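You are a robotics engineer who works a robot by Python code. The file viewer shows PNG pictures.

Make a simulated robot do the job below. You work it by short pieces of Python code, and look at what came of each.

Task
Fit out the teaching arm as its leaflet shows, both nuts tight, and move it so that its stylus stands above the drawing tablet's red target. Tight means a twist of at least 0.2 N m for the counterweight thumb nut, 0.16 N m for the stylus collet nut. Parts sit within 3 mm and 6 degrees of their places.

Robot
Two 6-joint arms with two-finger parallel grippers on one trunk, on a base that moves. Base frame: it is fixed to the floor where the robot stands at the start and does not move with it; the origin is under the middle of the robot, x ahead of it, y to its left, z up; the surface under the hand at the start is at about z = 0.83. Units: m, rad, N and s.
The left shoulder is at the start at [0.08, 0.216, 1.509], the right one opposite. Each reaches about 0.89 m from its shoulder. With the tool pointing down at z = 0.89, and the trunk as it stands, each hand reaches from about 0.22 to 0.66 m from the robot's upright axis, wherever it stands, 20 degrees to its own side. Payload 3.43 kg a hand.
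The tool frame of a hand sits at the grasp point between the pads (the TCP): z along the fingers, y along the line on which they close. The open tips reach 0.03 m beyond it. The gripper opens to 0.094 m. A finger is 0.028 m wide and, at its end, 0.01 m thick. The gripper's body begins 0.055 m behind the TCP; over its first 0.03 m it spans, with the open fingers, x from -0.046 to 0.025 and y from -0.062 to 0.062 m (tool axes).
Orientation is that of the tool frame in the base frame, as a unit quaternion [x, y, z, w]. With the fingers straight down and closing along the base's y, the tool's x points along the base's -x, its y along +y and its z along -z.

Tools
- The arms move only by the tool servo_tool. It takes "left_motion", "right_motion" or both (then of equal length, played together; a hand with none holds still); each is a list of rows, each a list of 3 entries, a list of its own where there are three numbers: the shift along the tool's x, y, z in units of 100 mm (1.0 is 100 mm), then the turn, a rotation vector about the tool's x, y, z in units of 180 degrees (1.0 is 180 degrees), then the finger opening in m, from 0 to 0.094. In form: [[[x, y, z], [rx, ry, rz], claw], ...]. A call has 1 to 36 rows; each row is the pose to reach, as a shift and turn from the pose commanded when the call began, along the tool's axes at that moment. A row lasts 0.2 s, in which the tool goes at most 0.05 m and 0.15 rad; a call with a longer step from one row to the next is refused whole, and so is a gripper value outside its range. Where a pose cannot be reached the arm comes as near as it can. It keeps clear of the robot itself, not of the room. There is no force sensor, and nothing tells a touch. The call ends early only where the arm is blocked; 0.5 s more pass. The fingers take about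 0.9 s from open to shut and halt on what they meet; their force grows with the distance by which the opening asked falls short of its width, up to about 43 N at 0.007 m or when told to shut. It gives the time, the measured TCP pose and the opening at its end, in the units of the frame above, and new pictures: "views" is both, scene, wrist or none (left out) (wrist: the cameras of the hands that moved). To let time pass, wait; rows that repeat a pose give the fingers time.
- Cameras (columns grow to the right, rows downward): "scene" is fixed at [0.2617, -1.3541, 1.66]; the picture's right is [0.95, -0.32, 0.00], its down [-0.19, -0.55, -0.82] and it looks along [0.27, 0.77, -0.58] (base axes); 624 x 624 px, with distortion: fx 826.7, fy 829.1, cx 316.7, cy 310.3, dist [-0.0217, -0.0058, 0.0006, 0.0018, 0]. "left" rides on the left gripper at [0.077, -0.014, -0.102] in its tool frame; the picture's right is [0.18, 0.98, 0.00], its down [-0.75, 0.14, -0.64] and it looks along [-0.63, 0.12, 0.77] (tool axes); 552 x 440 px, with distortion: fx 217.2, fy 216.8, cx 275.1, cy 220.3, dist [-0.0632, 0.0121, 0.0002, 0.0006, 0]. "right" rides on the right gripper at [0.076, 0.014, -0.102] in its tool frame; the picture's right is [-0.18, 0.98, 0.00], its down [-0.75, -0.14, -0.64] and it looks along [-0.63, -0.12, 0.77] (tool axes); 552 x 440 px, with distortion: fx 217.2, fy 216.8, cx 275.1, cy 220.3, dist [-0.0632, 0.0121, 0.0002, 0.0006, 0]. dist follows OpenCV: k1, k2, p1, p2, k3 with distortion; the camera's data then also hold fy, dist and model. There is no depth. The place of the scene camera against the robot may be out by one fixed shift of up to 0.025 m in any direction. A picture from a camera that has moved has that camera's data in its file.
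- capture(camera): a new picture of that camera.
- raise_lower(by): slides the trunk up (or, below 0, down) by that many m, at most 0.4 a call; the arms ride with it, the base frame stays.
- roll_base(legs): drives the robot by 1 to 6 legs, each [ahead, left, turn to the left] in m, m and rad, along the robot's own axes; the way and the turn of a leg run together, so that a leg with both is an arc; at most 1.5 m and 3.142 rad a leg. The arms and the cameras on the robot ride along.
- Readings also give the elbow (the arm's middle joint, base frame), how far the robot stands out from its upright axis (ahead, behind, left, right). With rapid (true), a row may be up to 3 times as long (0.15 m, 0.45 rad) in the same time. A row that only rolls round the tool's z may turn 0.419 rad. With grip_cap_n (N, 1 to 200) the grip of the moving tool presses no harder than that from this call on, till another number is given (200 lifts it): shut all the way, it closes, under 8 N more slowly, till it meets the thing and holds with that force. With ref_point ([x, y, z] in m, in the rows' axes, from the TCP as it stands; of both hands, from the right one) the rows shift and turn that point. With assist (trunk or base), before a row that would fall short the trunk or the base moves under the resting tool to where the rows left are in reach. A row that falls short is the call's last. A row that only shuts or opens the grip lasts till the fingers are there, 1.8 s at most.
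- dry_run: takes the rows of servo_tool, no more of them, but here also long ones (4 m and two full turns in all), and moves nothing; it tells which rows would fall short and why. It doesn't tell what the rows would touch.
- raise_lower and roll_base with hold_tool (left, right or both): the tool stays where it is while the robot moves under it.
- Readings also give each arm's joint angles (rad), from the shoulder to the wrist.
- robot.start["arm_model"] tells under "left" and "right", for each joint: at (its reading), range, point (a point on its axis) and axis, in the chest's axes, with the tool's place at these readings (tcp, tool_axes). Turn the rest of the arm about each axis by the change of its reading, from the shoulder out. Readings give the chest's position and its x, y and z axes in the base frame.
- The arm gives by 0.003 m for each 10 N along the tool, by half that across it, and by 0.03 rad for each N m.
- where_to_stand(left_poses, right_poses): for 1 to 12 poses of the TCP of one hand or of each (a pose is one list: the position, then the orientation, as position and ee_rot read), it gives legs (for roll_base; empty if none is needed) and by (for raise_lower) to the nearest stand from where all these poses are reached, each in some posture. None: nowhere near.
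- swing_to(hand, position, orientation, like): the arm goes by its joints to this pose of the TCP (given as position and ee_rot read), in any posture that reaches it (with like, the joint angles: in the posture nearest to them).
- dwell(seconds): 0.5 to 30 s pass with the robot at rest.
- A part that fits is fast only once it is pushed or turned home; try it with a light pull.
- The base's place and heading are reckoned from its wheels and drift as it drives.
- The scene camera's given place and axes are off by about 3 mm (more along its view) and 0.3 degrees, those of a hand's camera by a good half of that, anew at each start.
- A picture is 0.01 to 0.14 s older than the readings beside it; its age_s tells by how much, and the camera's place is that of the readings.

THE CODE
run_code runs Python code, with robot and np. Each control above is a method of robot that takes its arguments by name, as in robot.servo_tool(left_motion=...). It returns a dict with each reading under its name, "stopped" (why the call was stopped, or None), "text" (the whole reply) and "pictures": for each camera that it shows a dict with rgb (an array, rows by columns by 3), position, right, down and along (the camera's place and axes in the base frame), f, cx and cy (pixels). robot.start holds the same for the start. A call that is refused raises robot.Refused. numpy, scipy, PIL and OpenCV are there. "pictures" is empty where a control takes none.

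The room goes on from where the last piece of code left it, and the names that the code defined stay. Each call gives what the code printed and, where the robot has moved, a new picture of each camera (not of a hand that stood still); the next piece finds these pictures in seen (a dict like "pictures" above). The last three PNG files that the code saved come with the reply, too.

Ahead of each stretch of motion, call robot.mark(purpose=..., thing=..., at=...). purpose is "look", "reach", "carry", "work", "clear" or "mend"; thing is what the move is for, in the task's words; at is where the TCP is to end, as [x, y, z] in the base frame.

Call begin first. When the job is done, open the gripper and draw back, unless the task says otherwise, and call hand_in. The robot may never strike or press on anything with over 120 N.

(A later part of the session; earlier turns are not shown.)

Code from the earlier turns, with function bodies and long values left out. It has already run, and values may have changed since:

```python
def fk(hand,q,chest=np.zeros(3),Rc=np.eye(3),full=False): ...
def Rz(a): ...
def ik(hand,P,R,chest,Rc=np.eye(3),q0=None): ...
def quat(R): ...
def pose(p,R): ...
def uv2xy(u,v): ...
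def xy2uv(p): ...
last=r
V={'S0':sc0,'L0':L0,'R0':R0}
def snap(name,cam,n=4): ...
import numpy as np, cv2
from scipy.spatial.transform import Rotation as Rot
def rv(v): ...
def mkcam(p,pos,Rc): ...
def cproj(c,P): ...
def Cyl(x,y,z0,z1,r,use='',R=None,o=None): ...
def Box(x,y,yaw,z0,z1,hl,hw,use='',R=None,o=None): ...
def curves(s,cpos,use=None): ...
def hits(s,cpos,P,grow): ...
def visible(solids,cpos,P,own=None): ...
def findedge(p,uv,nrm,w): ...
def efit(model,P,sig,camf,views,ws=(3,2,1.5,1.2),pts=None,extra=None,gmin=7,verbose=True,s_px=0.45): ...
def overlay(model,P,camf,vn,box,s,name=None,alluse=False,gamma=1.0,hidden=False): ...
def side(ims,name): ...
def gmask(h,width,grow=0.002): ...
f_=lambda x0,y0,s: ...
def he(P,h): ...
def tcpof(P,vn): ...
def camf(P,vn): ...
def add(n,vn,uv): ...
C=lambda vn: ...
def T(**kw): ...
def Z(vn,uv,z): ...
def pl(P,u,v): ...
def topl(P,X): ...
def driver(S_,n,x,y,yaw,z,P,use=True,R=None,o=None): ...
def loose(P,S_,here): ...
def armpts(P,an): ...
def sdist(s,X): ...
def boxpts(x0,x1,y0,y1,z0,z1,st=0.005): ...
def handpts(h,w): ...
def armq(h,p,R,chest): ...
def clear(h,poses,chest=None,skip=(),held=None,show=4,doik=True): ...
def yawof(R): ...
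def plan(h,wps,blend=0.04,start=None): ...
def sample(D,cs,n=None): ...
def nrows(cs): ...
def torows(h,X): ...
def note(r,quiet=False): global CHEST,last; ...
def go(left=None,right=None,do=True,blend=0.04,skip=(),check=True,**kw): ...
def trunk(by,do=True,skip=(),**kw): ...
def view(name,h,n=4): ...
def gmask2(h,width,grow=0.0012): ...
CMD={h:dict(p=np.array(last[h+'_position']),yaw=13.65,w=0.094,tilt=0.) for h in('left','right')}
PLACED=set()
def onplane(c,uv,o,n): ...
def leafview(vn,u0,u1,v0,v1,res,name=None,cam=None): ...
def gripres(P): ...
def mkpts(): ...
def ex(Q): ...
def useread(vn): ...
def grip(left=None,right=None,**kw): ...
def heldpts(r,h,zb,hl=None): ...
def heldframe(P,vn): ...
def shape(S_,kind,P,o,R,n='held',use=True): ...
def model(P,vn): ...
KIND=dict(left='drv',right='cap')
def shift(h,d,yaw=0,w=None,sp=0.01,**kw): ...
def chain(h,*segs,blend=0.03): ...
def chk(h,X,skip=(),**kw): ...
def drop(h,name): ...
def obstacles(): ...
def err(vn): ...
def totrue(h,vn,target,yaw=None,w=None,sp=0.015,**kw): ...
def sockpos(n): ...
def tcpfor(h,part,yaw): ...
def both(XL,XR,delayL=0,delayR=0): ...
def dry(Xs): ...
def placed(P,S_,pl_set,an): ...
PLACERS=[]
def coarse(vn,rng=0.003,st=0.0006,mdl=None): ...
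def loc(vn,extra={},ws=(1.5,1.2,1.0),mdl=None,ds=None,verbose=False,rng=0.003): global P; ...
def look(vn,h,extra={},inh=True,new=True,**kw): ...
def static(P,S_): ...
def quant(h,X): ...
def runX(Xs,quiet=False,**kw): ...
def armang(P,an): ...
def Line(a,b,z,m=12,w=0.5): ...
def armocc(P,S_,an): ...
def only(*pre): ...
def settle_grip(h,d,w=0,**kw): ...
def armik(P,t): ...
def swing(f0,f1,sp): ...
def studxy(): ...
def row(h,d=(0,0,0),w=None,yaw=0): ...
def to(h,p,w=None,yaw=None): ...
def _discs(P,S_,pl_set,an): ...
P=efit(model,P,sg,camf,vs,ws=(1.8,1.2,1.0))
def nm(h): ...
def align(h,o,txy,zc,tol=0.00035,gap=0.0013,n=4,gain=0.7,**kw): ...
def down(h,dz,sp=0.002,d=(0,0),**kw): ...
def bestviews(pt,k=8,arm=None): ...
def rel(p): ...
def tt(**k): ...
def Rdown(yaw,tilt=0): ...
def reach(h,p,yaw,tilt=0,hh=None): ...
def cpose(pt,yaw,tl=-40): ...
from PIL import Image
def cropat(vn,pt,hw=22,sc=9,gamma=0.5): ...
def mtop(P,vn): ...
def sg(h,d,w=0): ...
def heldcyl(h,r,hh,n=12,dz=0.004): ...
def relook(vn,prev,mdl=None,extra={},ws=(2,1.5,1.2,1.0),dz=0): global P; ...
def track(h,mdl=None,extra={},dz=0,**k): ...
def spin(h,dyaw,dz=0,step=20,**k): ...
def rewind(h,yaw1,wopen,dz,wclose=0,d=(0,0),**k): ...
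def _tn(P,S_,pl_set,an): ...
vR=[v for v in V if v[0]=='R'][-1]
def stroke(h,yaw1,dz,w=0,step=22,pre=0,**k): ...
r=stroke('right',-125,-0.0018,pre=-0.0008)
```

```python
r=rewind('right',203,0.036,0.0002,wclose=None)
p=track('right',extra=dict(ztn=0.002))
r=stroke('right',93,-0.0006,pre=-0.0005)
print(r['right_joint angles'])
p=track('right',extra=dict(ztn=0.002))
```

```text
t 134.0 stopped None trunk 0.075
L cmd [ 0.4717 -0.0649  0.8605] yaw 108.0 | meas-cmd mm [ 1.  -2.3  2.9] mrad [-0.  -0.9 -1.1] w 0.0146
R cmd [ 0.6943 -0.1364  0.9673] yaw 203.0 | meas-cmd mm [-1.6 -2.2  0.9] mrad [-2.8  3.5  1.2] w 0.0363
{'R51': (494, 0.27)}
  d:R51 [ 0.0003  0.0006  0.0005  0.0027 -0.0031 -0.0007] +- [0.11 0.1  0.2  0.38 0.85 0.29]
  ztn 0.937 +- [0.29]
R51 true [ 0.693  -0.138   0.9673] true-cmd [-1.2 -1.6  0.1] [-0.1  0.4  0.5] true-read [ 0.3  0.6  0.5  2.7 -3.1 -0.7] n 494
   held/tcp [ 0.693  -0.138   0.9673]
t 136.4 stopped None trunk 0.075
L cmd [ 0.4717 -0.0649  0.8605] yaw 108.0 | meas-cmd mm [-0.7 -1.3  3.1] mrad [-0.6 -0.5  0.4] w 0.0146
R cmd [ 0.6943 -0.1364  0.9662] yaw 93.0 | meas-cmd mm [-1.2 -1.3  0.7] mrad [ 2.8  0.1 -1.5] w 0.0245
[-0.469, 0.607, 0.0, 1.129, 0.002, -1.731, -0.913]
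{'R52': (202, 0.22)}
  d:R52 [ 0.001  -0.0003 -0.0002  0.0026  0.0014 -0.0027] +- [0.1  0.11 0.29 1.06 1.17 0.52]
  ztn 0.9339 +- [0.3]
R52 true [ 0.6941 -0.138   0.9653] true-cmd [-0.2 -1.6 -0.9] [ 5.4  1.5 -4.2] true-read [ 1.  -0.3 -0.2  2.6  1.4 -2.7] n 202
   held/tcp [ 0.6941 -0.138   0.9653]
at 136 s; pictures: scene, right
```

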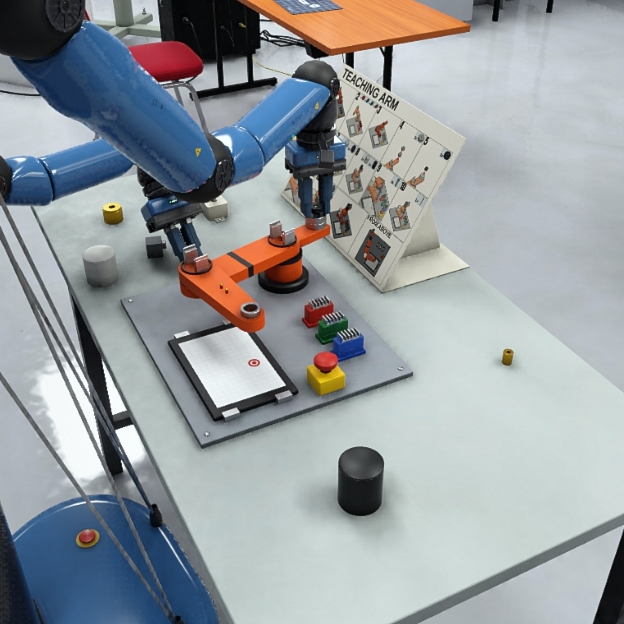

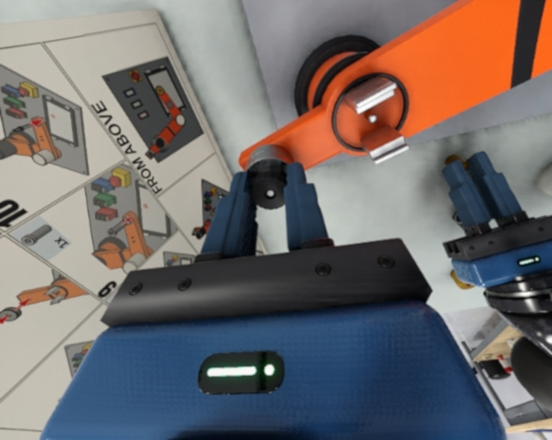

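```python
r=spin('right',-70,dz=-0.0003)
print(r['right_joint angles'])
p=track('right',extra=dict(ztn=0.002))
pt=np.r_[studxy(),0.942]
view('S13','scene',8)
Image.fromarray(np.vstack([np.hstack([cropat(v,pt,26,8) for v in('R47','R49','R51')]),np.hstack([cropat(v,pt,26,8) for v in('R52','R53','S13')])])).save('a.png')
```

```text
t 137.9 stopped None trunk 0.075
L cmd [ 0.4717 -0.0649  0.8605] yaw 108.0 | meas-cmd mm [-1.  -1.7  3.1] mrad [ 0.1 -1.8 -3.7] w 0.0146
R cmd [ 0.6943 -0.1364  0.9659] yaw 23.0 | meas-cmd mm [-1.  -1.7  0.4] mrad [ 9.  -4.3 -4.7] w 0.0245
[-0.468, 0.607, 0.0, 1.126, 0.003, -1.726, 0.309]
{'R53': (215, 0.32)}
  d:R53 [ 0.0006 -0.      0.0008 -0.0025  0.0002  0.001 ] +- [0.1  0.11 0.32 1.1  1.11 0.46]
  ztn 0.9346 +- [0.37]
R53 true [ 0.6939 -0.1381  0.9657] true-cmd [-0.4 -1.7 -0.1] [ 6.5 -4.1 -3.7] true-read [ 0.6 -0.   0.8 -2.5  0.2  1. ] n 215
   held/tcp [ 0.6939 -0.1381  0.9657]
at 138 s; pictures: scene, right, a.png
```

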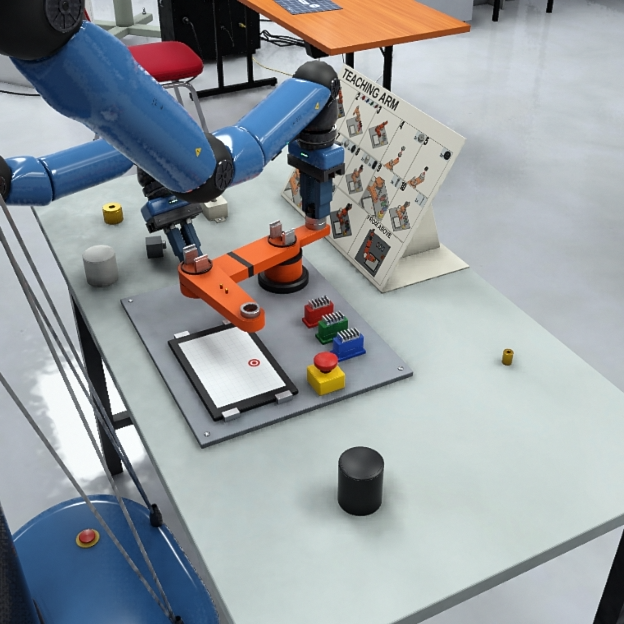

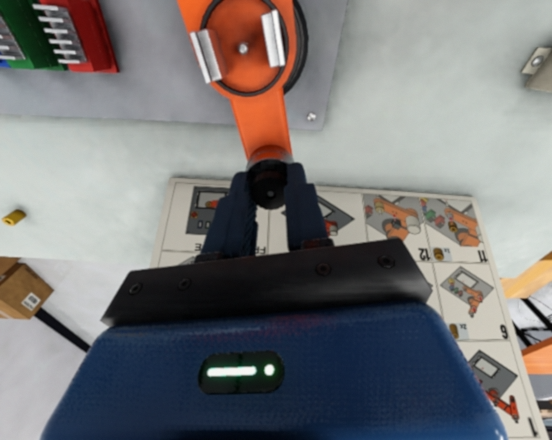

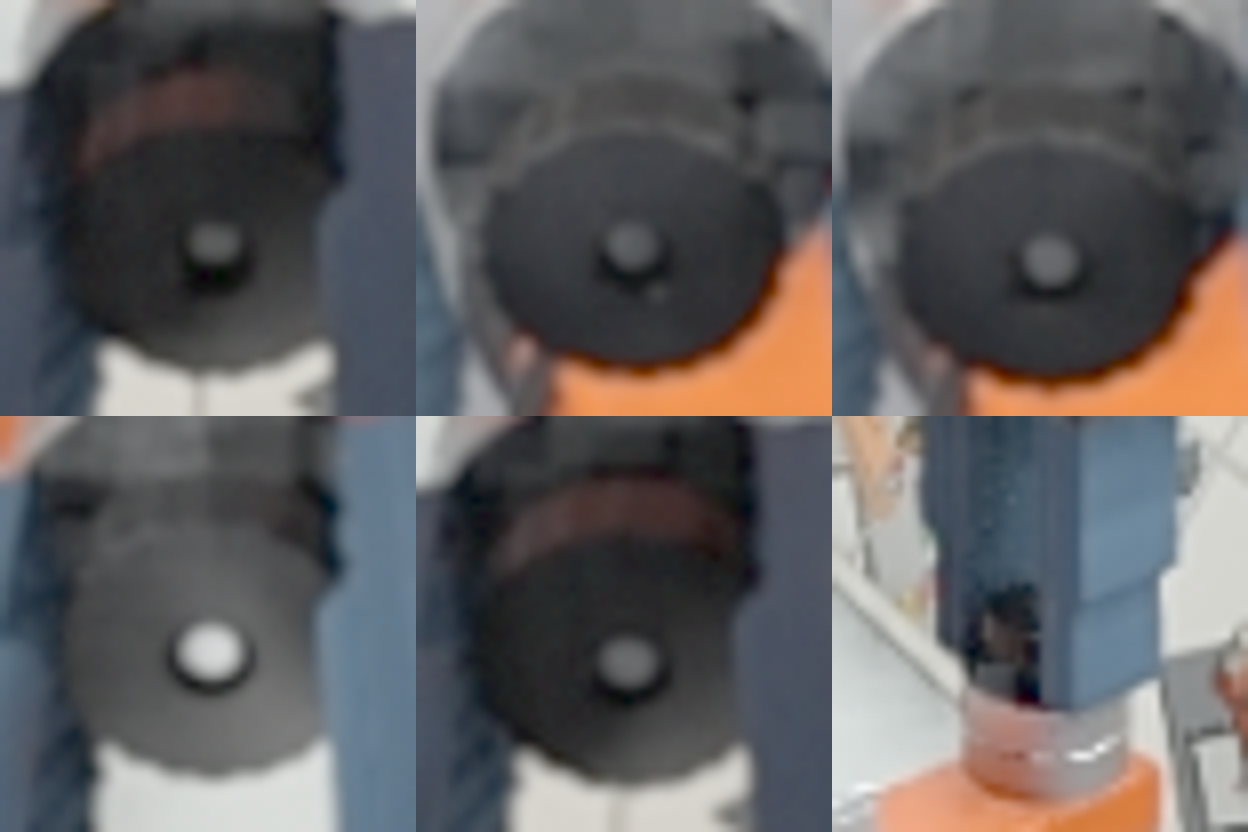

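```python
from scipy.ndimage import map_coordinates as mc
def nutmeas(vn):
    g=V[vn]['rgb'].astype(float).mean(2)
    uv=np.array(cproj(camf(P,vn),np.array([np.r_[studxy(),0.9468]]))).reshape(-1); u,v=uv
    for it in range(4):
        yy,xx=np.mgrid[-3.5:3.51:0.25,-3.5:3.51:0.25]; m=(xx**2+yy**2<3.5**2)
        a=mc(g,[v+yy,u+xx],order=3); lo=np.percentile(a[m],15); w=np.clip(a-(lo+0.45*(a[m].max()-lo)),0,None)*m
        u+=(w*xx).sum()/w.sum(); v+=(w*yy).sum()/w.sum()
    t_=np.arange(8,22,0.1); gl=(V[vn]['rgb'].astype(float)/255).max(2)**2.2
    pr=np.mean([mc(gl,[v+t_,u+dx+0*t_],order=1) for dx in(-3,-1.5,0,1.5,3)],0); mid=(pr[:20].mean()+pr[-25:].mean())/2
    return round(u,2),round(v,2),round(t_[np.argmax(pr>mid)],2)
for vn,ang in(('R47',172),('R48',320),('R49',320),('R50',648),('R51',648),('R52',758),('R53',828)):
    print(vn,ang,nutmeas(vn),np.array(cproj(camf(P,vn),np.array([np.r_[studxy(),0.9468]]))).round(1))
c=camf(P,'R53'); print(cproj(c,np.array([np.r_[studxy(),0.9468],np.r_[studxy(),0.9478]]+[np.r_[studxy()+0.0127*np.array([np.cos(.4),np.sin(.4)]),z_] for z_ in(0.945,0.947,0.949)])))
```

```text
R47 172 (np.float64(270.39), np.float64(190.85), np.float64(17.3)) [[270.1 190.8]]
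R48 320 (np.float64(271.15), np.float64(183.67), np.float64(13.8)) [[270.6 191.3]]
R49 320 (np.float64(268.98), np.float64(189.89), np.float64(17.5)) [[269.7 190.3]]
R50 648 (np.float64(271.83), np.float64(186.01), np.float64(20.5)) [[270.6 192. ]]
R51 648 (np.float64(269.67), np.float64(192.86), np.float64(17.0)) [[269.8 191.3]]
R52 758 (np.float64(270.23), np.float64(192.84), np.float64(16.5)) [[270.5 194.1]]
R53 828 (np.float64(270.17), np.float64(193.26), np.float64(16.2)) [[270.5 193.3]]
[[270.4849 193.2913]
 [270.4677 194.134 ]
 [274.134  206.8803]
 [274.1394 208.6101]
 [274.1449 210.3757]]
at 138 s; pictures: none, as the robot has not moved
```

```python
def cropfix(vn,x0,y0,x1,y1,sc,gamma=0.45):
    im=Image.fromarray((255*(V[vn]['rgb']/255.)**gamma).astype(np.uint8)).crop((x0,y0,x1,y1)).resize(((x1-x0)*sc,(y1-y0)*sc),Image.BICUBIC); a=np.array(im)
    for v in range(y0+(-y0)%10,y1,10): a[int((v-y0+0.5)*sc),:12]=[255,0,255]; a[int((v-y0+0.5)*sc),::6]=[255,0,255]
    return a
vs=['R46','R47','R48','R49','R50','R51','R52','R53']
Image.fromarray(np.vstack([np.hstack([cropfix(v,248,140,292,216,7) for v in vs[:4]]),np.hstack([cropfix(v,248,140,292,216,7) for v in vs[4:]])])).save('a.png')
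```

```text
at 138 s; pictures: a.png
```

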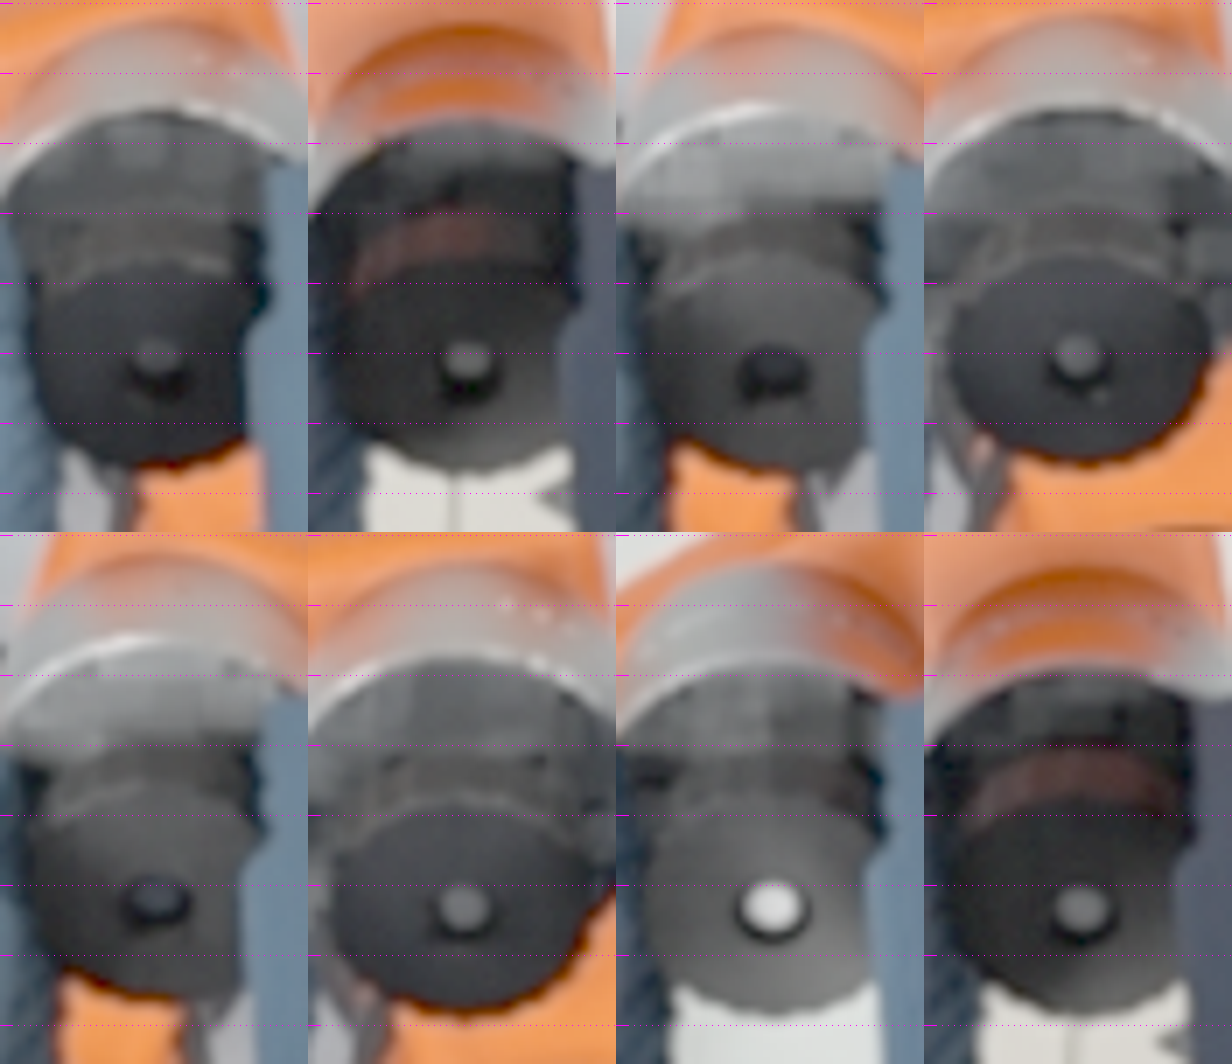

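```python
r=spin('right',-148,dz=-0.0004,step=22)
print(r['right_joint angles'])
p=track('right',extra=dict(ztn=0.002))
```

```text
t 139.6 stopped None trunk 0.075
L cmd [ 0.4717 -0.0649  0.8605] yaw 108.0 | meas-cmd mm [-1.  -1.7  3.1] mrad [-0.4 -1.4 -2.2] w 0.0146
R cmd [ 0.6943 -0.1364  0.9655] yaw -125.0 | meas-cmd mm [-1.2 -2.6  0.7] mrad [-0.8 -7.2  0.5] w 0.0244
[-0.469, 0.602, 0.0, 1.133, -0.002, -1.73, 2.892]
{'R54': (169, 0.21)}
  d:R54 [ 0.0006  0.0006  0.0005  0.0024  0.0019 -0.0039] +- [0.14 0.13 0.19 0.83 0.79 0.36]
  ztn 0.9351 +- [0.35]
R54 true [ 0.6937 -0.1384  0.9653] true-cmd [-0.5 -2.  -0.1] [ 1.6 -5.3 -3.5] true-read [ 0.6  0.6  0.5  2.4  1.9 -3.9] n 169
   held/tcp [ 0.6937 -0.1384  0.9653]
at 140 s; pictures: scene, right
```

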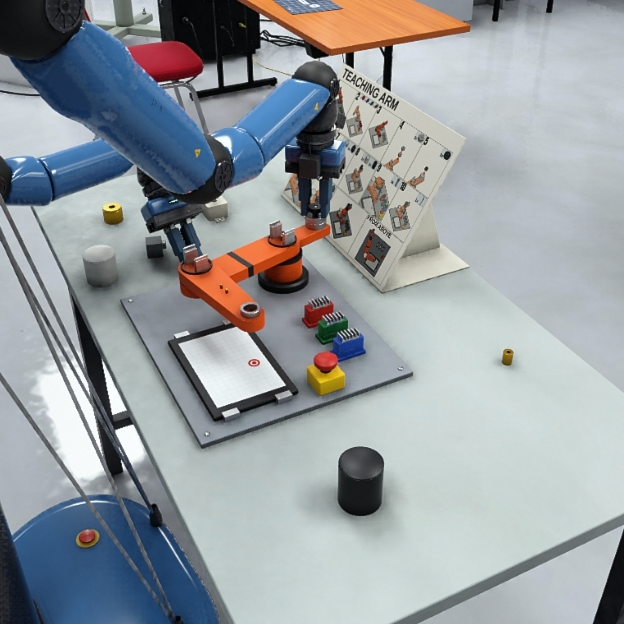

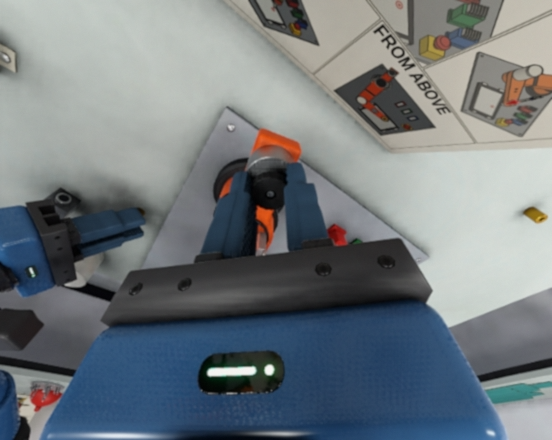

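```python
r=rewind('right',203,0.036,0.0005,wclose=0,d=(0,0.0002))
r=stroke('right',23,-0.0007,pre=-0.0003,step=22.6)
print(r['right_joint angles'])
p=track('right',extra=dict(ztn=0.002))
vR=[v for v in V if v[0]=='R'][-1]
print(nutmeas(vR))
Image.fromarray(np.hstack([cropfix(v,248,140,292,216,7) for v in ('R47','R53',vR)])).save('a.png')
```

```text
t 144.8 stopped None trunk 0.075
L cmd [ 0.4717 -0.0649  0.8605] yaw 108.0 | meas-cmd mm [-0.5 -2.1  2.1] mrad [ 2.6 -0.5 -1. ] w 0.0146
R cmd [ 0.6943 -0.1362  0.966 ] yaw 203.0 | meas-cmd mm [-1.7 -2.3 -0.3] mrad [-2.8  3.5 -0.8] w 0.0251
t 146.8 stopped None trunk 0.075
L cmd [ 0.4717 -0.0649  0.8605] yaw 108.0 | meas-cmd mm [-0.6 -0.9  2.5] mrad [-0.6 -0.5  0.4] w 0.0146
R cmd [ 0.6943 -0.1362  0.965 ] yaw 23.0 | meas-cmd mm [ 0.6 -1.7  0.3] mrad [ 3.2 -5.5  3.2] w 0.0251
[-0.469, 0.606, 0.0, 1.126, 0.0, -1.726, 0.304]
{'R55': (178, 0.28)}
  d:R55 [-0.0009 -0.0005  0.0006 -0.0026 -0.0001 -0.0079] +- [0.11 0.1  0.31 1.09 1.19 0.56]
  ztn 0.9334 +- [0.36]
R55 true [ 0.694  -0.1384  0.9645] true-cmd [-0.3 -2.2 -0.4] [ 0.5 -5.6 -4.8] true-read [-0.9 -0.5  0.6 -2.6 -0.1 -7.9] n 178
   held/tcp [ 0.694  -0.1384  0.9645]
(np.float64(269.87), np.float64(193.93), np.float64(15.5))
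at 147 s; pictures: scene, right, a.png
```

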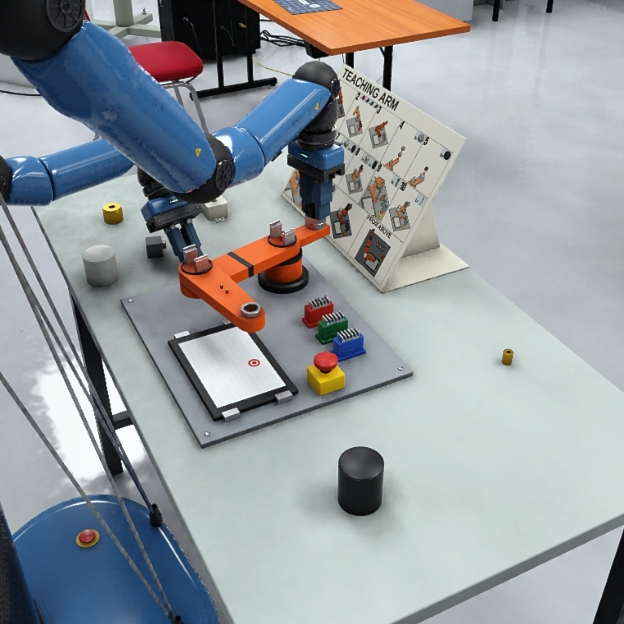

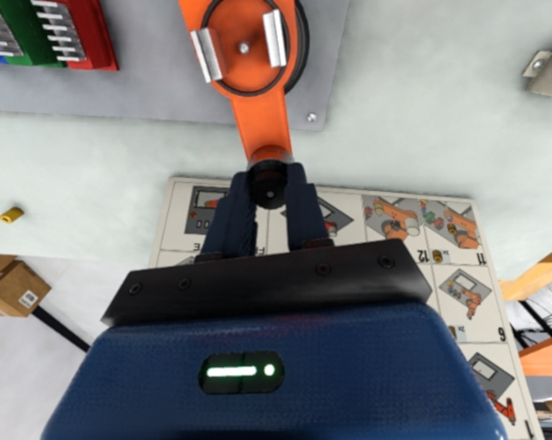

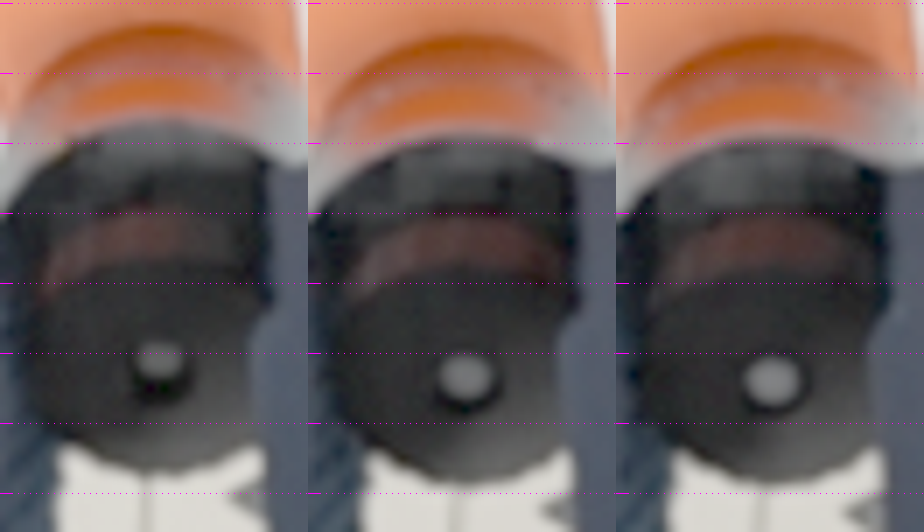

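```python
a5=P['an5'].copy()
p=look('R55','right',new=False,extra=dict(an5=[0.005,1e-5],ztn=0.002)); print(a5,P['an5'])
overlay(model,P,camf,'R55',(0,0,380,260),3,'a.png',gamma=0.8)
r=spin('right',-148,dz=-0.0003,step=22)
print(r['right_joint angles'])
p=track('right',extra=dict(ztn=0.002))
```

```text
R55 true [ 0.6939 -0.1378  0.9646] true-cmd [-0.4 -1.6 -0.4] [ 2.6 -4.8  6.8] true-read [-1.   0.1  0.7 -0.6  0.7  3.6] {'an5': array([ 3.55  , -1.2598]), 'ztn': np.float64(0.9333)} n 205
[ 3.5447 -1.2598] [ 3.55   -1.2598]
t 148.6 stopped None trunk 0.075
L cmd [ 0.4717 -0.0649  0.8605] yaw 108.0 | meas-cmd mm [-0.7 -1.4  1.9] mrad [ 1.3 -0.3 -4.1] w 0.0146
R cmd [ 0.6943 -0.1362  0.9647] yaw -125.0 | meas-cmd mm [-1.8 -2.8  1.3] mrad [ 0.   0.  -2.2] w 0.0251
[-0.469, 0.607, 0.0, 1.122, 0.0, -1.73, 2.89]
{'R56': (159, 0.19)}
  d:R56 [ 0.0011  0.0016 -0.     -0.0022  0.0013  0.001 ] +- [0.14 0.13 0.18 0.78 0.75 0.4 ]
  ztn 0.9326 +- [0.32]
R56 true [ 0.6936 -0.1374  0.9646] true-cmd [-0.7 -1.2 -0.1] [-2.2  1.2 -1.2] true-read [ 1.1  1.6 -0.  -2.2  1.3  1. ] n 159
   held/tcp [ 0.6936 -0.1374  0.9646]
at 149 s; pictures: scene, right, a.png
```

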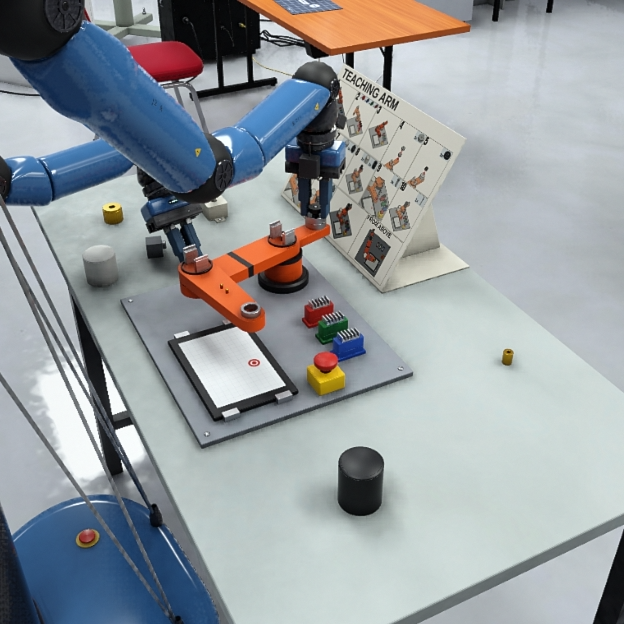

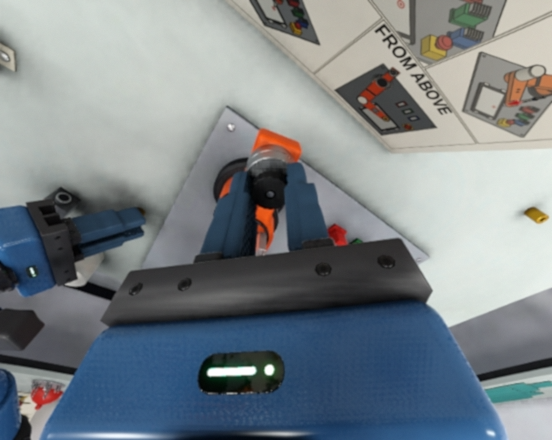

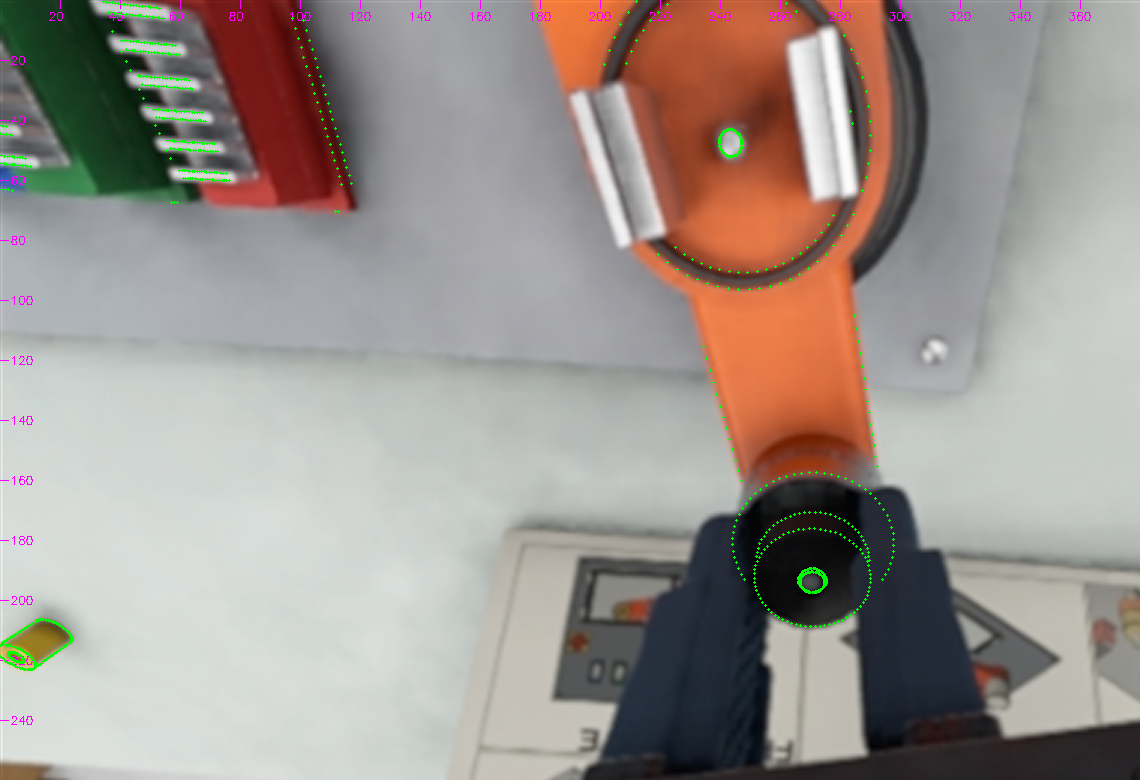

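```python
P['an6']=P['an5'].copy(); P['an5']=a5.copy(); ARM='an6'
for v in('R55','R56'): V[v]['arm']='an6'
kw=dict(extra=dict(an6=[0.002,1e-5]),inh=False)
r=rewind('right',203,0.036,0.0003,wclose=0)
def lag(h):
    c=CMD[h]; return Rot.from_matrix(Rot.from_quat(last[h+'_ee_rot']).as_matrix()@Rdown(c['yaw'],c['tilt']).T).as_rotvec()[2]*1000
for y1 in(93,23,-50,-125):
    r=stroke('right',y1,-0.0002,step=23,quiet=True); L=lag('right')
    print(y1,'lag',round(L,1),r['right_joint angles'][-1],r['right_width'],r['right_position'])
    if L>9: break
p=track('right',extra=dict(ztn=0.002))
```

```text
t 153.5 stopped None trunk 0.075
L cmd [ 0.4717 -0.0649  0.8605] yaw 108.0 | meas-cmd mm [-0.7 -1.2  1.9] mrad [-1.5 -3.  -1.8] w 0.0146
R cmd [ 0.6943 -0.1362  0.965 ] yaw 203.0 | meas-cmd mm [-1.6 -2.3  1.1] mrad [-1.6 -2.4  7.5] w 0.0241
93 lag 1.4 -0.916 0.0236 [0.6924, -0.1381, 0.967]
23 lag 7.5 0.3 0.0235 [0.6927, -0.1385, 0.967]
-50 lag 1.7 1.58 0.0243 [0.6921, -0.1382, 0.967]
-125 lag 4.9 2.885 0.0249 [0.6922, -0.1391, 0.965]
{'R57': (169, 0.25)}
  d:R57 [ 0.0013  0.0014  0.0005 -0.0052 -0.0004 -0.0016] +- [0.14 0.14 0.18 0.8  0.78 0.36]
  ztn 0.9317 +- [0.33]
R57 true [ 0.6935 -0.1377  0.9641] true-cmd [-0.8 -1.5 -0.1] [-4.4  2.3  3.3] true-read [ 1.3  1.4  0.5 -5.2 -0.4 -1.6] n 169
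   held/tcp [ 0.6935 -0.1377  0.9641]
at 159 s; pictures: scene
```

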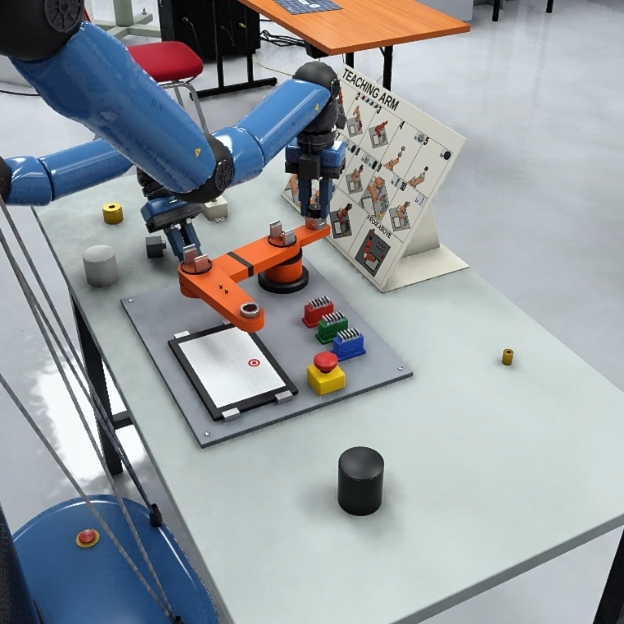

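```python
def yawtrue(vn):
    c=V[vn]['cmd']; return Rot.from_matrix(tcpof(P,vn)[1]@Rdown(c['yaw'],c['tilt']).T).as_rotvec()[2]*1000
def imshift(a,b,boxes):
    import cv2
    A=V[a]['rgb'].astype(np.float32).mean(2); B=V[b]['rgb'].astype(np.float32).mean(2); out=[]
    for x0,y0,x1,y1 in boxes:
        W=np.array([[1,0,x0],[0,1,y0]],np.float32)
        try: cc,W=cv2.findTransformECC(A[y0:y1,x0:x1].copy(),B,W,cv2.MOTION_TRANSLATION,(3,100,1e-6),None,3); out.append([(x0+x1)/2,(y0+y1)/2,W[0,2]-x0,W[1,2]-y0])
        except Exception as e_: pass
    return np.array(out)
r=grip(right=0.036)
p=track('right',extra=dict(ztn=0.002))
print('spring-back mrad',yawtrue('R57')-yawtrue('R58'))
print(imshift('R57','R58',[(505,195,550,235),(340,20,440,130),(440,10,540,130),(0,35,30,80),(215,100,245,140)]).round(2))
```

```text
t 159.8 stopped None trunk 0.075
L cmd [ 0.4717 -0.0649  0.8605] yaw 108.0 | meas-cmd mm [ 0.3 -2.1  2.1] mrad [ 3.  -3.1 -0. ] w 0.0146
R cmd [ 0.6943 -0.1362  0.9642] yaw -125.0 | meas-cmd mm [-1.5 -2.8  1.5] mrad [ 0.   0.  -2.2] w 0.0360
{'R58': (197, 0.27)}
  d:R58 [ 0.0015  0.001  -0.0002 -0.0037  0.0016 -0.0022] +- [0.11 0.1  0.17 0.76 0.73 0.34]
  ztn 0.9316 +- [0.28]
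R58 true [ 0.6943 -0.138   0.9641] true-cmd [ 0.1 -1.8 -0.1] [-3.7  1.6 -4.4] true-read [ 1.5  1.  -0.2 -3.7  1.6 -2.2] n 197
   held/tcp [ 0.6943 -0.138   0.9641]
spring-back mrad 7.770749583830208
[[527.5  215.     1.42  -1.12]
 [390.    75.    -1.12  -0.13]
 [490.    70.    -1.05  -0.6 ]
 [ 15.    57.5    1.15   3.25]
 [230.   120.    -0.42   0.91]]
at 160 s; pictures: scene, right
```

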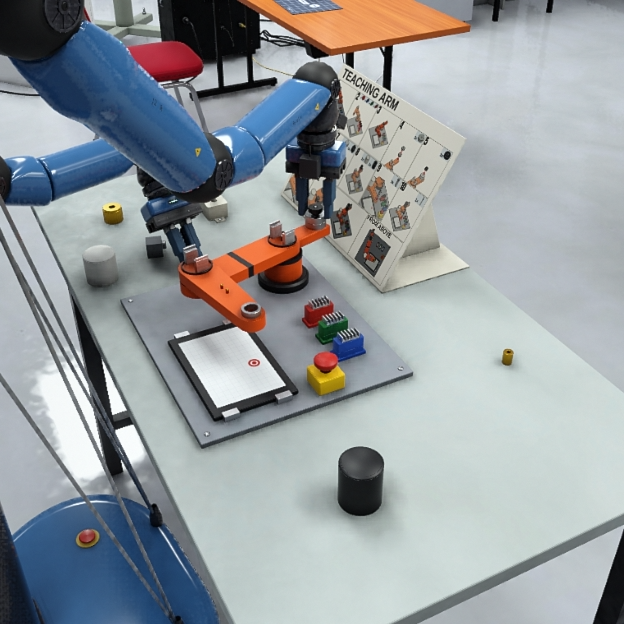

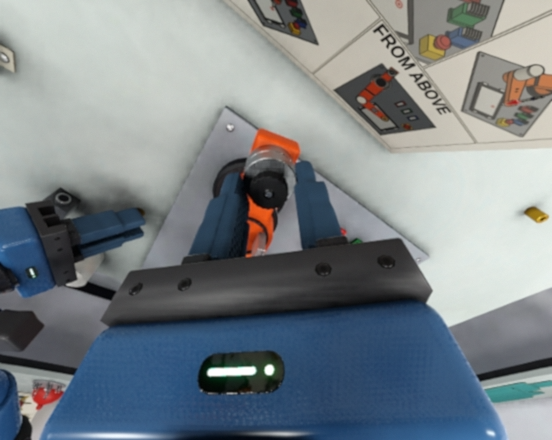

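```python
c=CMD['right']; x=np.r_[c['p']+[-0.0005,0.0003,0],c['yaw'],0.036,0]
R_=[]
for y,w in((-102,0.036),(-80,0.036),(-80,0),(-92,0),(-104,0),(-114,0),(-120,0)): z_=x.copy(); z_[3]=y; z_[4]=w; R_.append(z_)
runX({'right':np.array(R_)},grip_cap_n=35)
p=track('right',extra=dict(ztn=0.002))
r=grip(right=0.04)
p=track('right',extra=dict(ztn=0.002))
print('spring-back mrad',yawtrue('R59')-yawtrue('R60'))
```

```text
t 162.0 stopped None trunk 0.075
L cmd [ 0.4717 -0.0649  0.8605] yaw 108.0 | meas-cmd mm [ 0.3 -1.8  1.5] mrad [-1.5  0.2 -1.7] w 0.0146
R cmd [ 0.6938 -0.1359  0.9642] yaw -120.0 | meas-cmd mm [-1.5 -1.8 -0.3] mrad [ 0.3 -4.5  4.5] w 0.0367
{'R59': (114, 0.34)}
  d:R59 [ 0.0008  0.0005  0.0001  0.0001  0.0009 -0.0015] +- [0.14 0.12 0.2  0.99 0.95 0.6 ]
  ztn 0.9293 +- [0.68]
R59 true [ 0.6931 -0.1372  0.9626] true-cmd [-0.7 -1.3 -1.6] [ 0.3 -3.6  3. ] true-read [ 0.8  0.5  0.1  0.1  0.9 -1.5] n 114
   held/tcp [ 0.6931 -0.1372  0.9626]
t 162.8 stopped None trunk 0.075
L cmd [ 0.4717 -0.0649  0.8605] yaw 108.0 | meas-cmd mm [ 0.1 -1.6  1.9] mrad [ 1.5 -2.  -0.6] w 0.0146
R cmd [ 0.6938 -0.1359  0.9642] yaw -120.0 | meas-cmd mm [-1.8 -3.4  0.1] mrad [-5.2 -3.   0. ] w 0.0399
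{'R60': (191, 0.29)}
  d:R60 [ 0.0001  0.002  -0.001  -0.0047  0.0024  0.0019] +- [0.1  0.1  0.17 0.77 0.72 0.34]
  ztn 0.9315 +- [0.27]
R60 true [ 0.6921 -0.1373  0.9619] true-cmd [-1.7 -1.4 -2.2] [-9.9 -0.6  2. ] true-read [ 0.1  2.  -1.  -4.7  2.4  1.9] n 191
   held/tcp [ 0.6921 -0.1373  0.9619]
spring-back mrad 1.0050805703580445
at 163 s; pictures: scene, right
```

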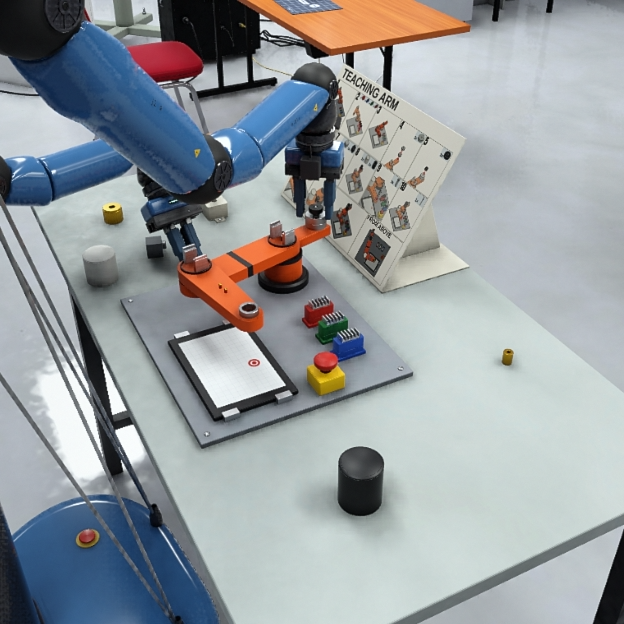

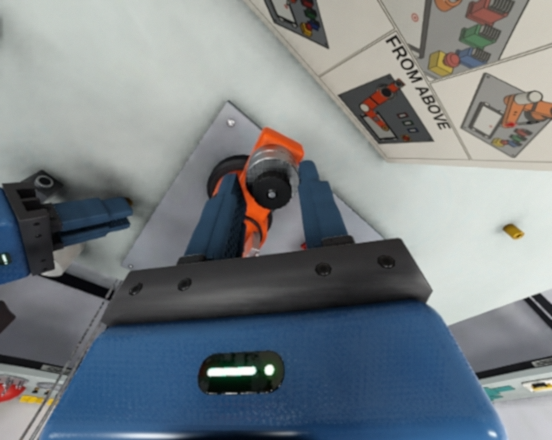

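```python
Image.fromarray(np.hstack([cropfix(v,222,135,318,216,4) for v in ('R58','R59','R60')])).save('a.png')
view('S14','scene',8)
def armscene(vn,key):
    global P
    Q=efit(only('ring','l1','l2','bo','bi','a3','cpin'),P,{key:0.02},camf,[vn],ws=(2,1.5,1.2),verbose=False); return Q[key]
for v in('S11','S12','S13','S14'):
    print(v,V[v]['arm'],armscene(v,V[v]['arm']))
look('R60','right',new=False,extra=dict(an6=[0.005,1e-5],ztn=0.002))
```

```text
S11 an5 [ 3.5462 -1.2604]
S12 an5 [ 3.546  -1.2604]
S13 an5 [ 3.5439 -1.2643]
S14 an6 [ 3.5374 -1.2722]
R60 true [ 0.6927 -0.1381  0.9626] true-cmd [-1.1 -2.2 -1.6] [-7.1 -0.8  0.7] true-read [ 0.7  1.2 -0.3 -1.9  2.2  0.7] {'an6': array([ 3.5357, -1.2598]), 'ztn': np.float64(0.9317)} n 191
at 163 s; pictures: a.png
```

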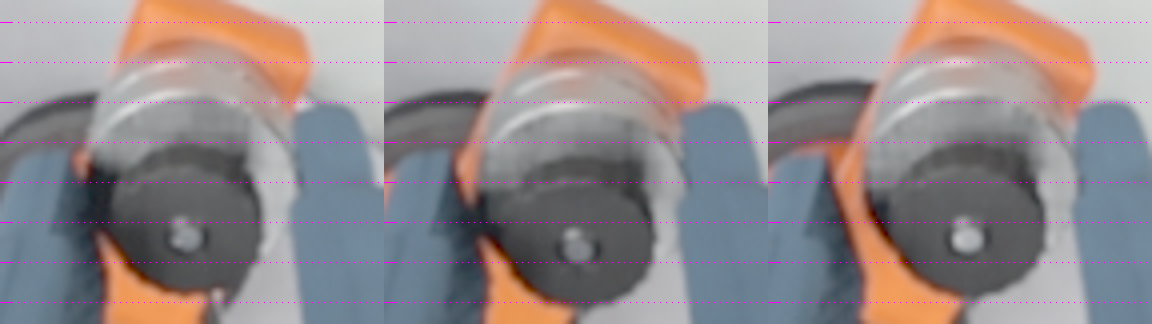

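```python
P['an7']=np.array([3.5365,-1.2598]); P['an6']=np.array([3.546,-1.2598]); ARM='an7'
for v in('R59','R60','S14'): V[v]['arm']='an7'
robot.mark(purpose='mend',thing='counterweight thumb nut',at=np.r_[studxy(),0.9662].tolist())
tgt=np.r_[studxy(),0.9665]-np.array([-0.0007,-0.0016,-0.0008])
c=CMD['right']; R_=[np.r_[tgt,-113,0.04,0],np.r_[tgt,-95,0.04,0],np.r_[tgt,-80,0.04,0]]
runX({'right':np.array(R_)})
p=track('right',extra=dict(ztn=0.002,an7=[0.005,1e-5])); print(((np.r_[studxy(),0.9665]-p)*1000).round(1))
```

```text
t 164.4 stopped None trunk 0.075
L cmd [ 0.4717 -0.0649  0.8605] yaw 108.0 | meas-cmd mm [ 0.4 -1.3  1.8] mrad [-0.  -0.9 -1.1] w 0.0146
R cmd [ 0.6947 -0.1367  0.9673] yaw -80.0 | meas-cmd mm [-2.9 -1.3  0.2] mrad [-1.8  4.1  4. ] w 0.0395
{'R61': (211, 0.27)}
  d:R61 [ 0.0007 -0.0006 -0.0004 -0.0004 -0.0015 -0.0017] +- [0.1  0.16 0.32 1.55 1.26 1.31]
  ztn 0.933 +- [0.25]
  an7 [ 3.5335 -1.2598] +- [1.71 0.01]
R61 true [ 0.6925 -0.1386  0.9657] true-cmd [-2.1 -1.9 -1.6] [-2.2  2.6  2.3] true-read [ 0.7 -0.6 -0.4 -0.4 -1.5 -1.7] n 211
   held/tcp [ 0.6925 -0.1386  0.9657]
[1.5 0.1 0.8]
at 164 s; pictures: scene, right
```

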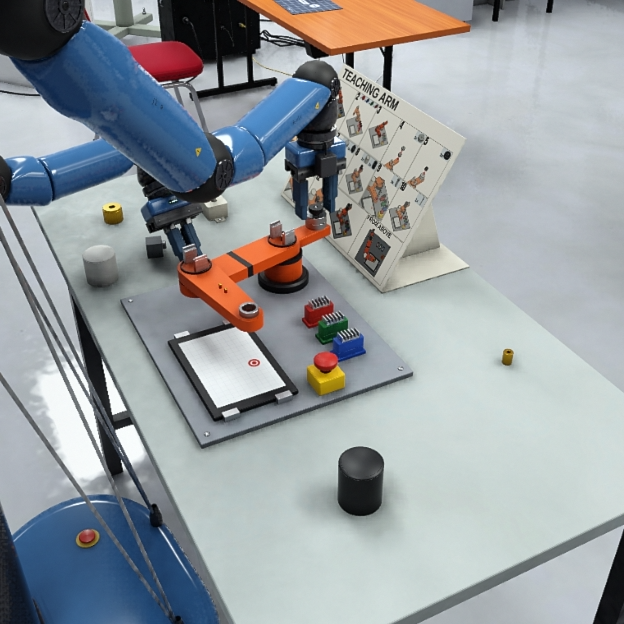

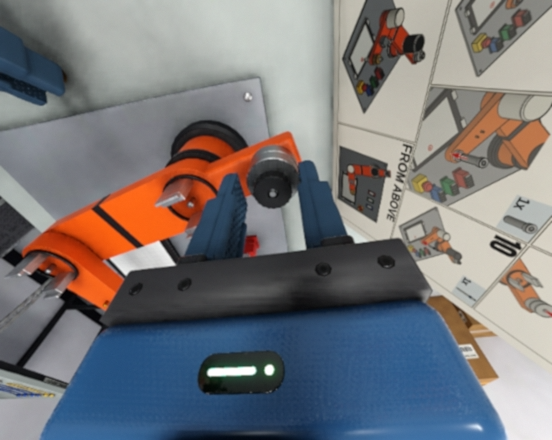

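```python
robot.mark(purpose='work',thing='counterweight thumb nut',at=np.r_[studxy(),0.9665].tolist())
runX({'right':sg('right',np.array([0.0009,0.0004,0.0006]))},grip_cap_n=35)
assert last['right_width']<0.027
spin('right',-36,step=12)
p=track('right',extra=dict(ztn=0.002,an7=[0.005,1e-5]))
r=grip(right=0.04)
p=track('right',extra=dict(ztn=0.002,an7=[0.005,1e-5]))
print('spring-back mrad',yawtrue('R62')-yawtrue('R63'))
```

```text
t 165.4 stopped None trunk 0.075
L cmd [ 0.4717 -0.0649  0.8605] yaw 108.0 | meas-cmd mm [ 0.2 -1.4  1.8] mrad [ 2.6 -0.5 -1. ] w 0.0146
R cmd [ 0.6956 -0.1363  0.9679] yaw -80.0 | meas-cmd mm [-2.2 -1.7  0.1] mrad [-6.9 -2.   2.4] w 0.0249
t 166.4 stopped None trunk 0.075
L cmd [ 0.4717 -0.0649  0.8605] yaw 108.0 | meas-cmd mm [ 0.5 -1.4  1.8] mrad [ 2.6 -0.5 -1. ] w 0.0146
R cmd [ 0.6956 -0.1363  0.9679] yaw -116.0 | meas-cmd mm [-2.3 -2.6 -1. ] mrad [ 1.1 -1.7  0.2] w 0.0241
{'R62': (150, 0.23)}
  d:R62 [ 0.0006  0.0005  0.0016  0.0017 -0.0024  0.0021] +- [0.21 0.24 0.21 0.98 0.83 0.47]
  ztn 0.9335 +- [0.32]
  an7 [ 3.5328 -1.2598] +- [3.43 0.01]
R62 true [ 0.6939 -0.1384  0.9671] true-cmd [-1.6 -2.1 -0.8] [ 2.7 -4.1  2.3] true-read [ 0.6  0.5  1.6  1.7 -2.4  2.1] n 150
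   held/tcp [ 0.6939 -0.1384  0.9671]
t 167.1 stopped None trunk 0.075
L cmd [ 0.4717 -0.0649  0.8605] yaw 108.0 | meas-cmd mm [ 0.2 -1.1  1.8] mrad [ 1.7  0.2 -3. ] w 0.0146
R cmd [ 0.6956 -0.1363  0.9679] yaw -116.0 | meas-cmd mm [-4.3 -1.7 -0.7] mrad [ 1.1 -1.7  0.2] w 0.0399
{'R63': (194, 0.2)}
  d:R63 [ 0.0014  0.0002  0.0009  0.0022 -0.0029 -0.0027] +- [0.14 0.2  0.21 0.94 0.77 0.43]
  ztn 0.9334 +- [0.28]
  an7 [ 3.5309 -1.2598] +- [2.91 0.01]
R63 true [ 0.6927 -0.1378  0.9667] true-cmd [-2.9 -1.5 -1.2] [ 3.3 -4.6 -2.5] true-read [ 1.4  0.2  0.9  2.2 -2.9 -2.7] n 194
   held/tcp [ 0.6927 -0.1378  0.9667]
spring-back mrad 4.770222802565897
at 167 s; pictures: scene, right
```

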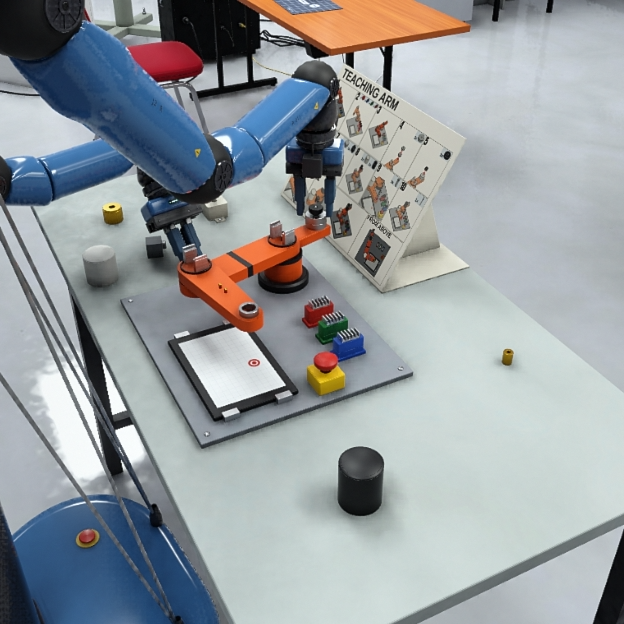

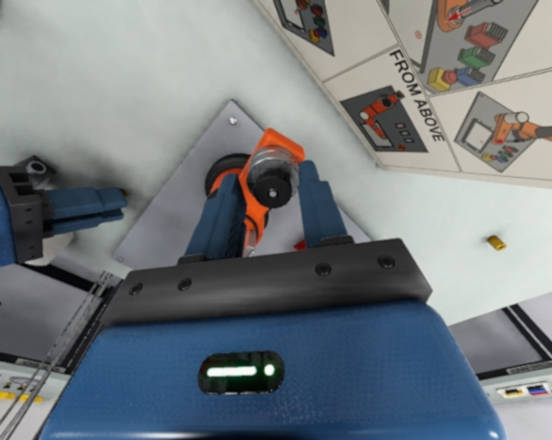

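```python
P['an7']=np.array([3.533,-1.2715]); P['ztn']=0.9322
P['post']=np.array([0.0134,0.0181,0.021,0.0225,0.028,0.011])
_armocc=armocc
def armocc(P,S_,an):
    _armocc(P,S_,an); an=armang(P,an); s,e,t,d1,d2=armpts(P,an); z1,z2=P['arm'][4:6]; a,b,c_,h1,h2,hl=P['post']
    for n,c,z,a_ in(('S',s,z1,an[0]+P['clipa'][0]),('E',e,z2,an[1]+P['clipa'][1])):
        nn=np.array([-np.sin(a_),np.cos(a_)])
        for sg_ in(-1,1):
            S_['clip'+n+str(sg_)]=dict(Box(*(c+sg_*(a+b)/2*nn),a_,z,z+h1,hl,(b-a)/2,'t'),sides=(0,1,2,3),m=6,w=0.7)
            S_['lip'+n+str(sg_)]=dict(Box(*(c+sg_*(c_+b)/2*nn),a_,z+h1-0.0005,z+h2,hl,(c_-b)/2,'t'),sides=(0,1,2,3),m=6,w=0.7)
print(Box(0,0,0,0,1,1,1,'t').keys())
overlay(model,P,camf,'L34',(245,0,375,100),8,'a.png')
overlay(model,P,camf,'R52',(320,60,420,175),8,'b.png')
overlay(model,P,camf,'L22',(430,170,540,280),8,'c.png')
```

```text
dict_keys(['k', 'o', 'R', 'z0', 'z1', 'hl', 'hw', 'use'])
at 167 s; pictures: a.png, b.png, c.png
```

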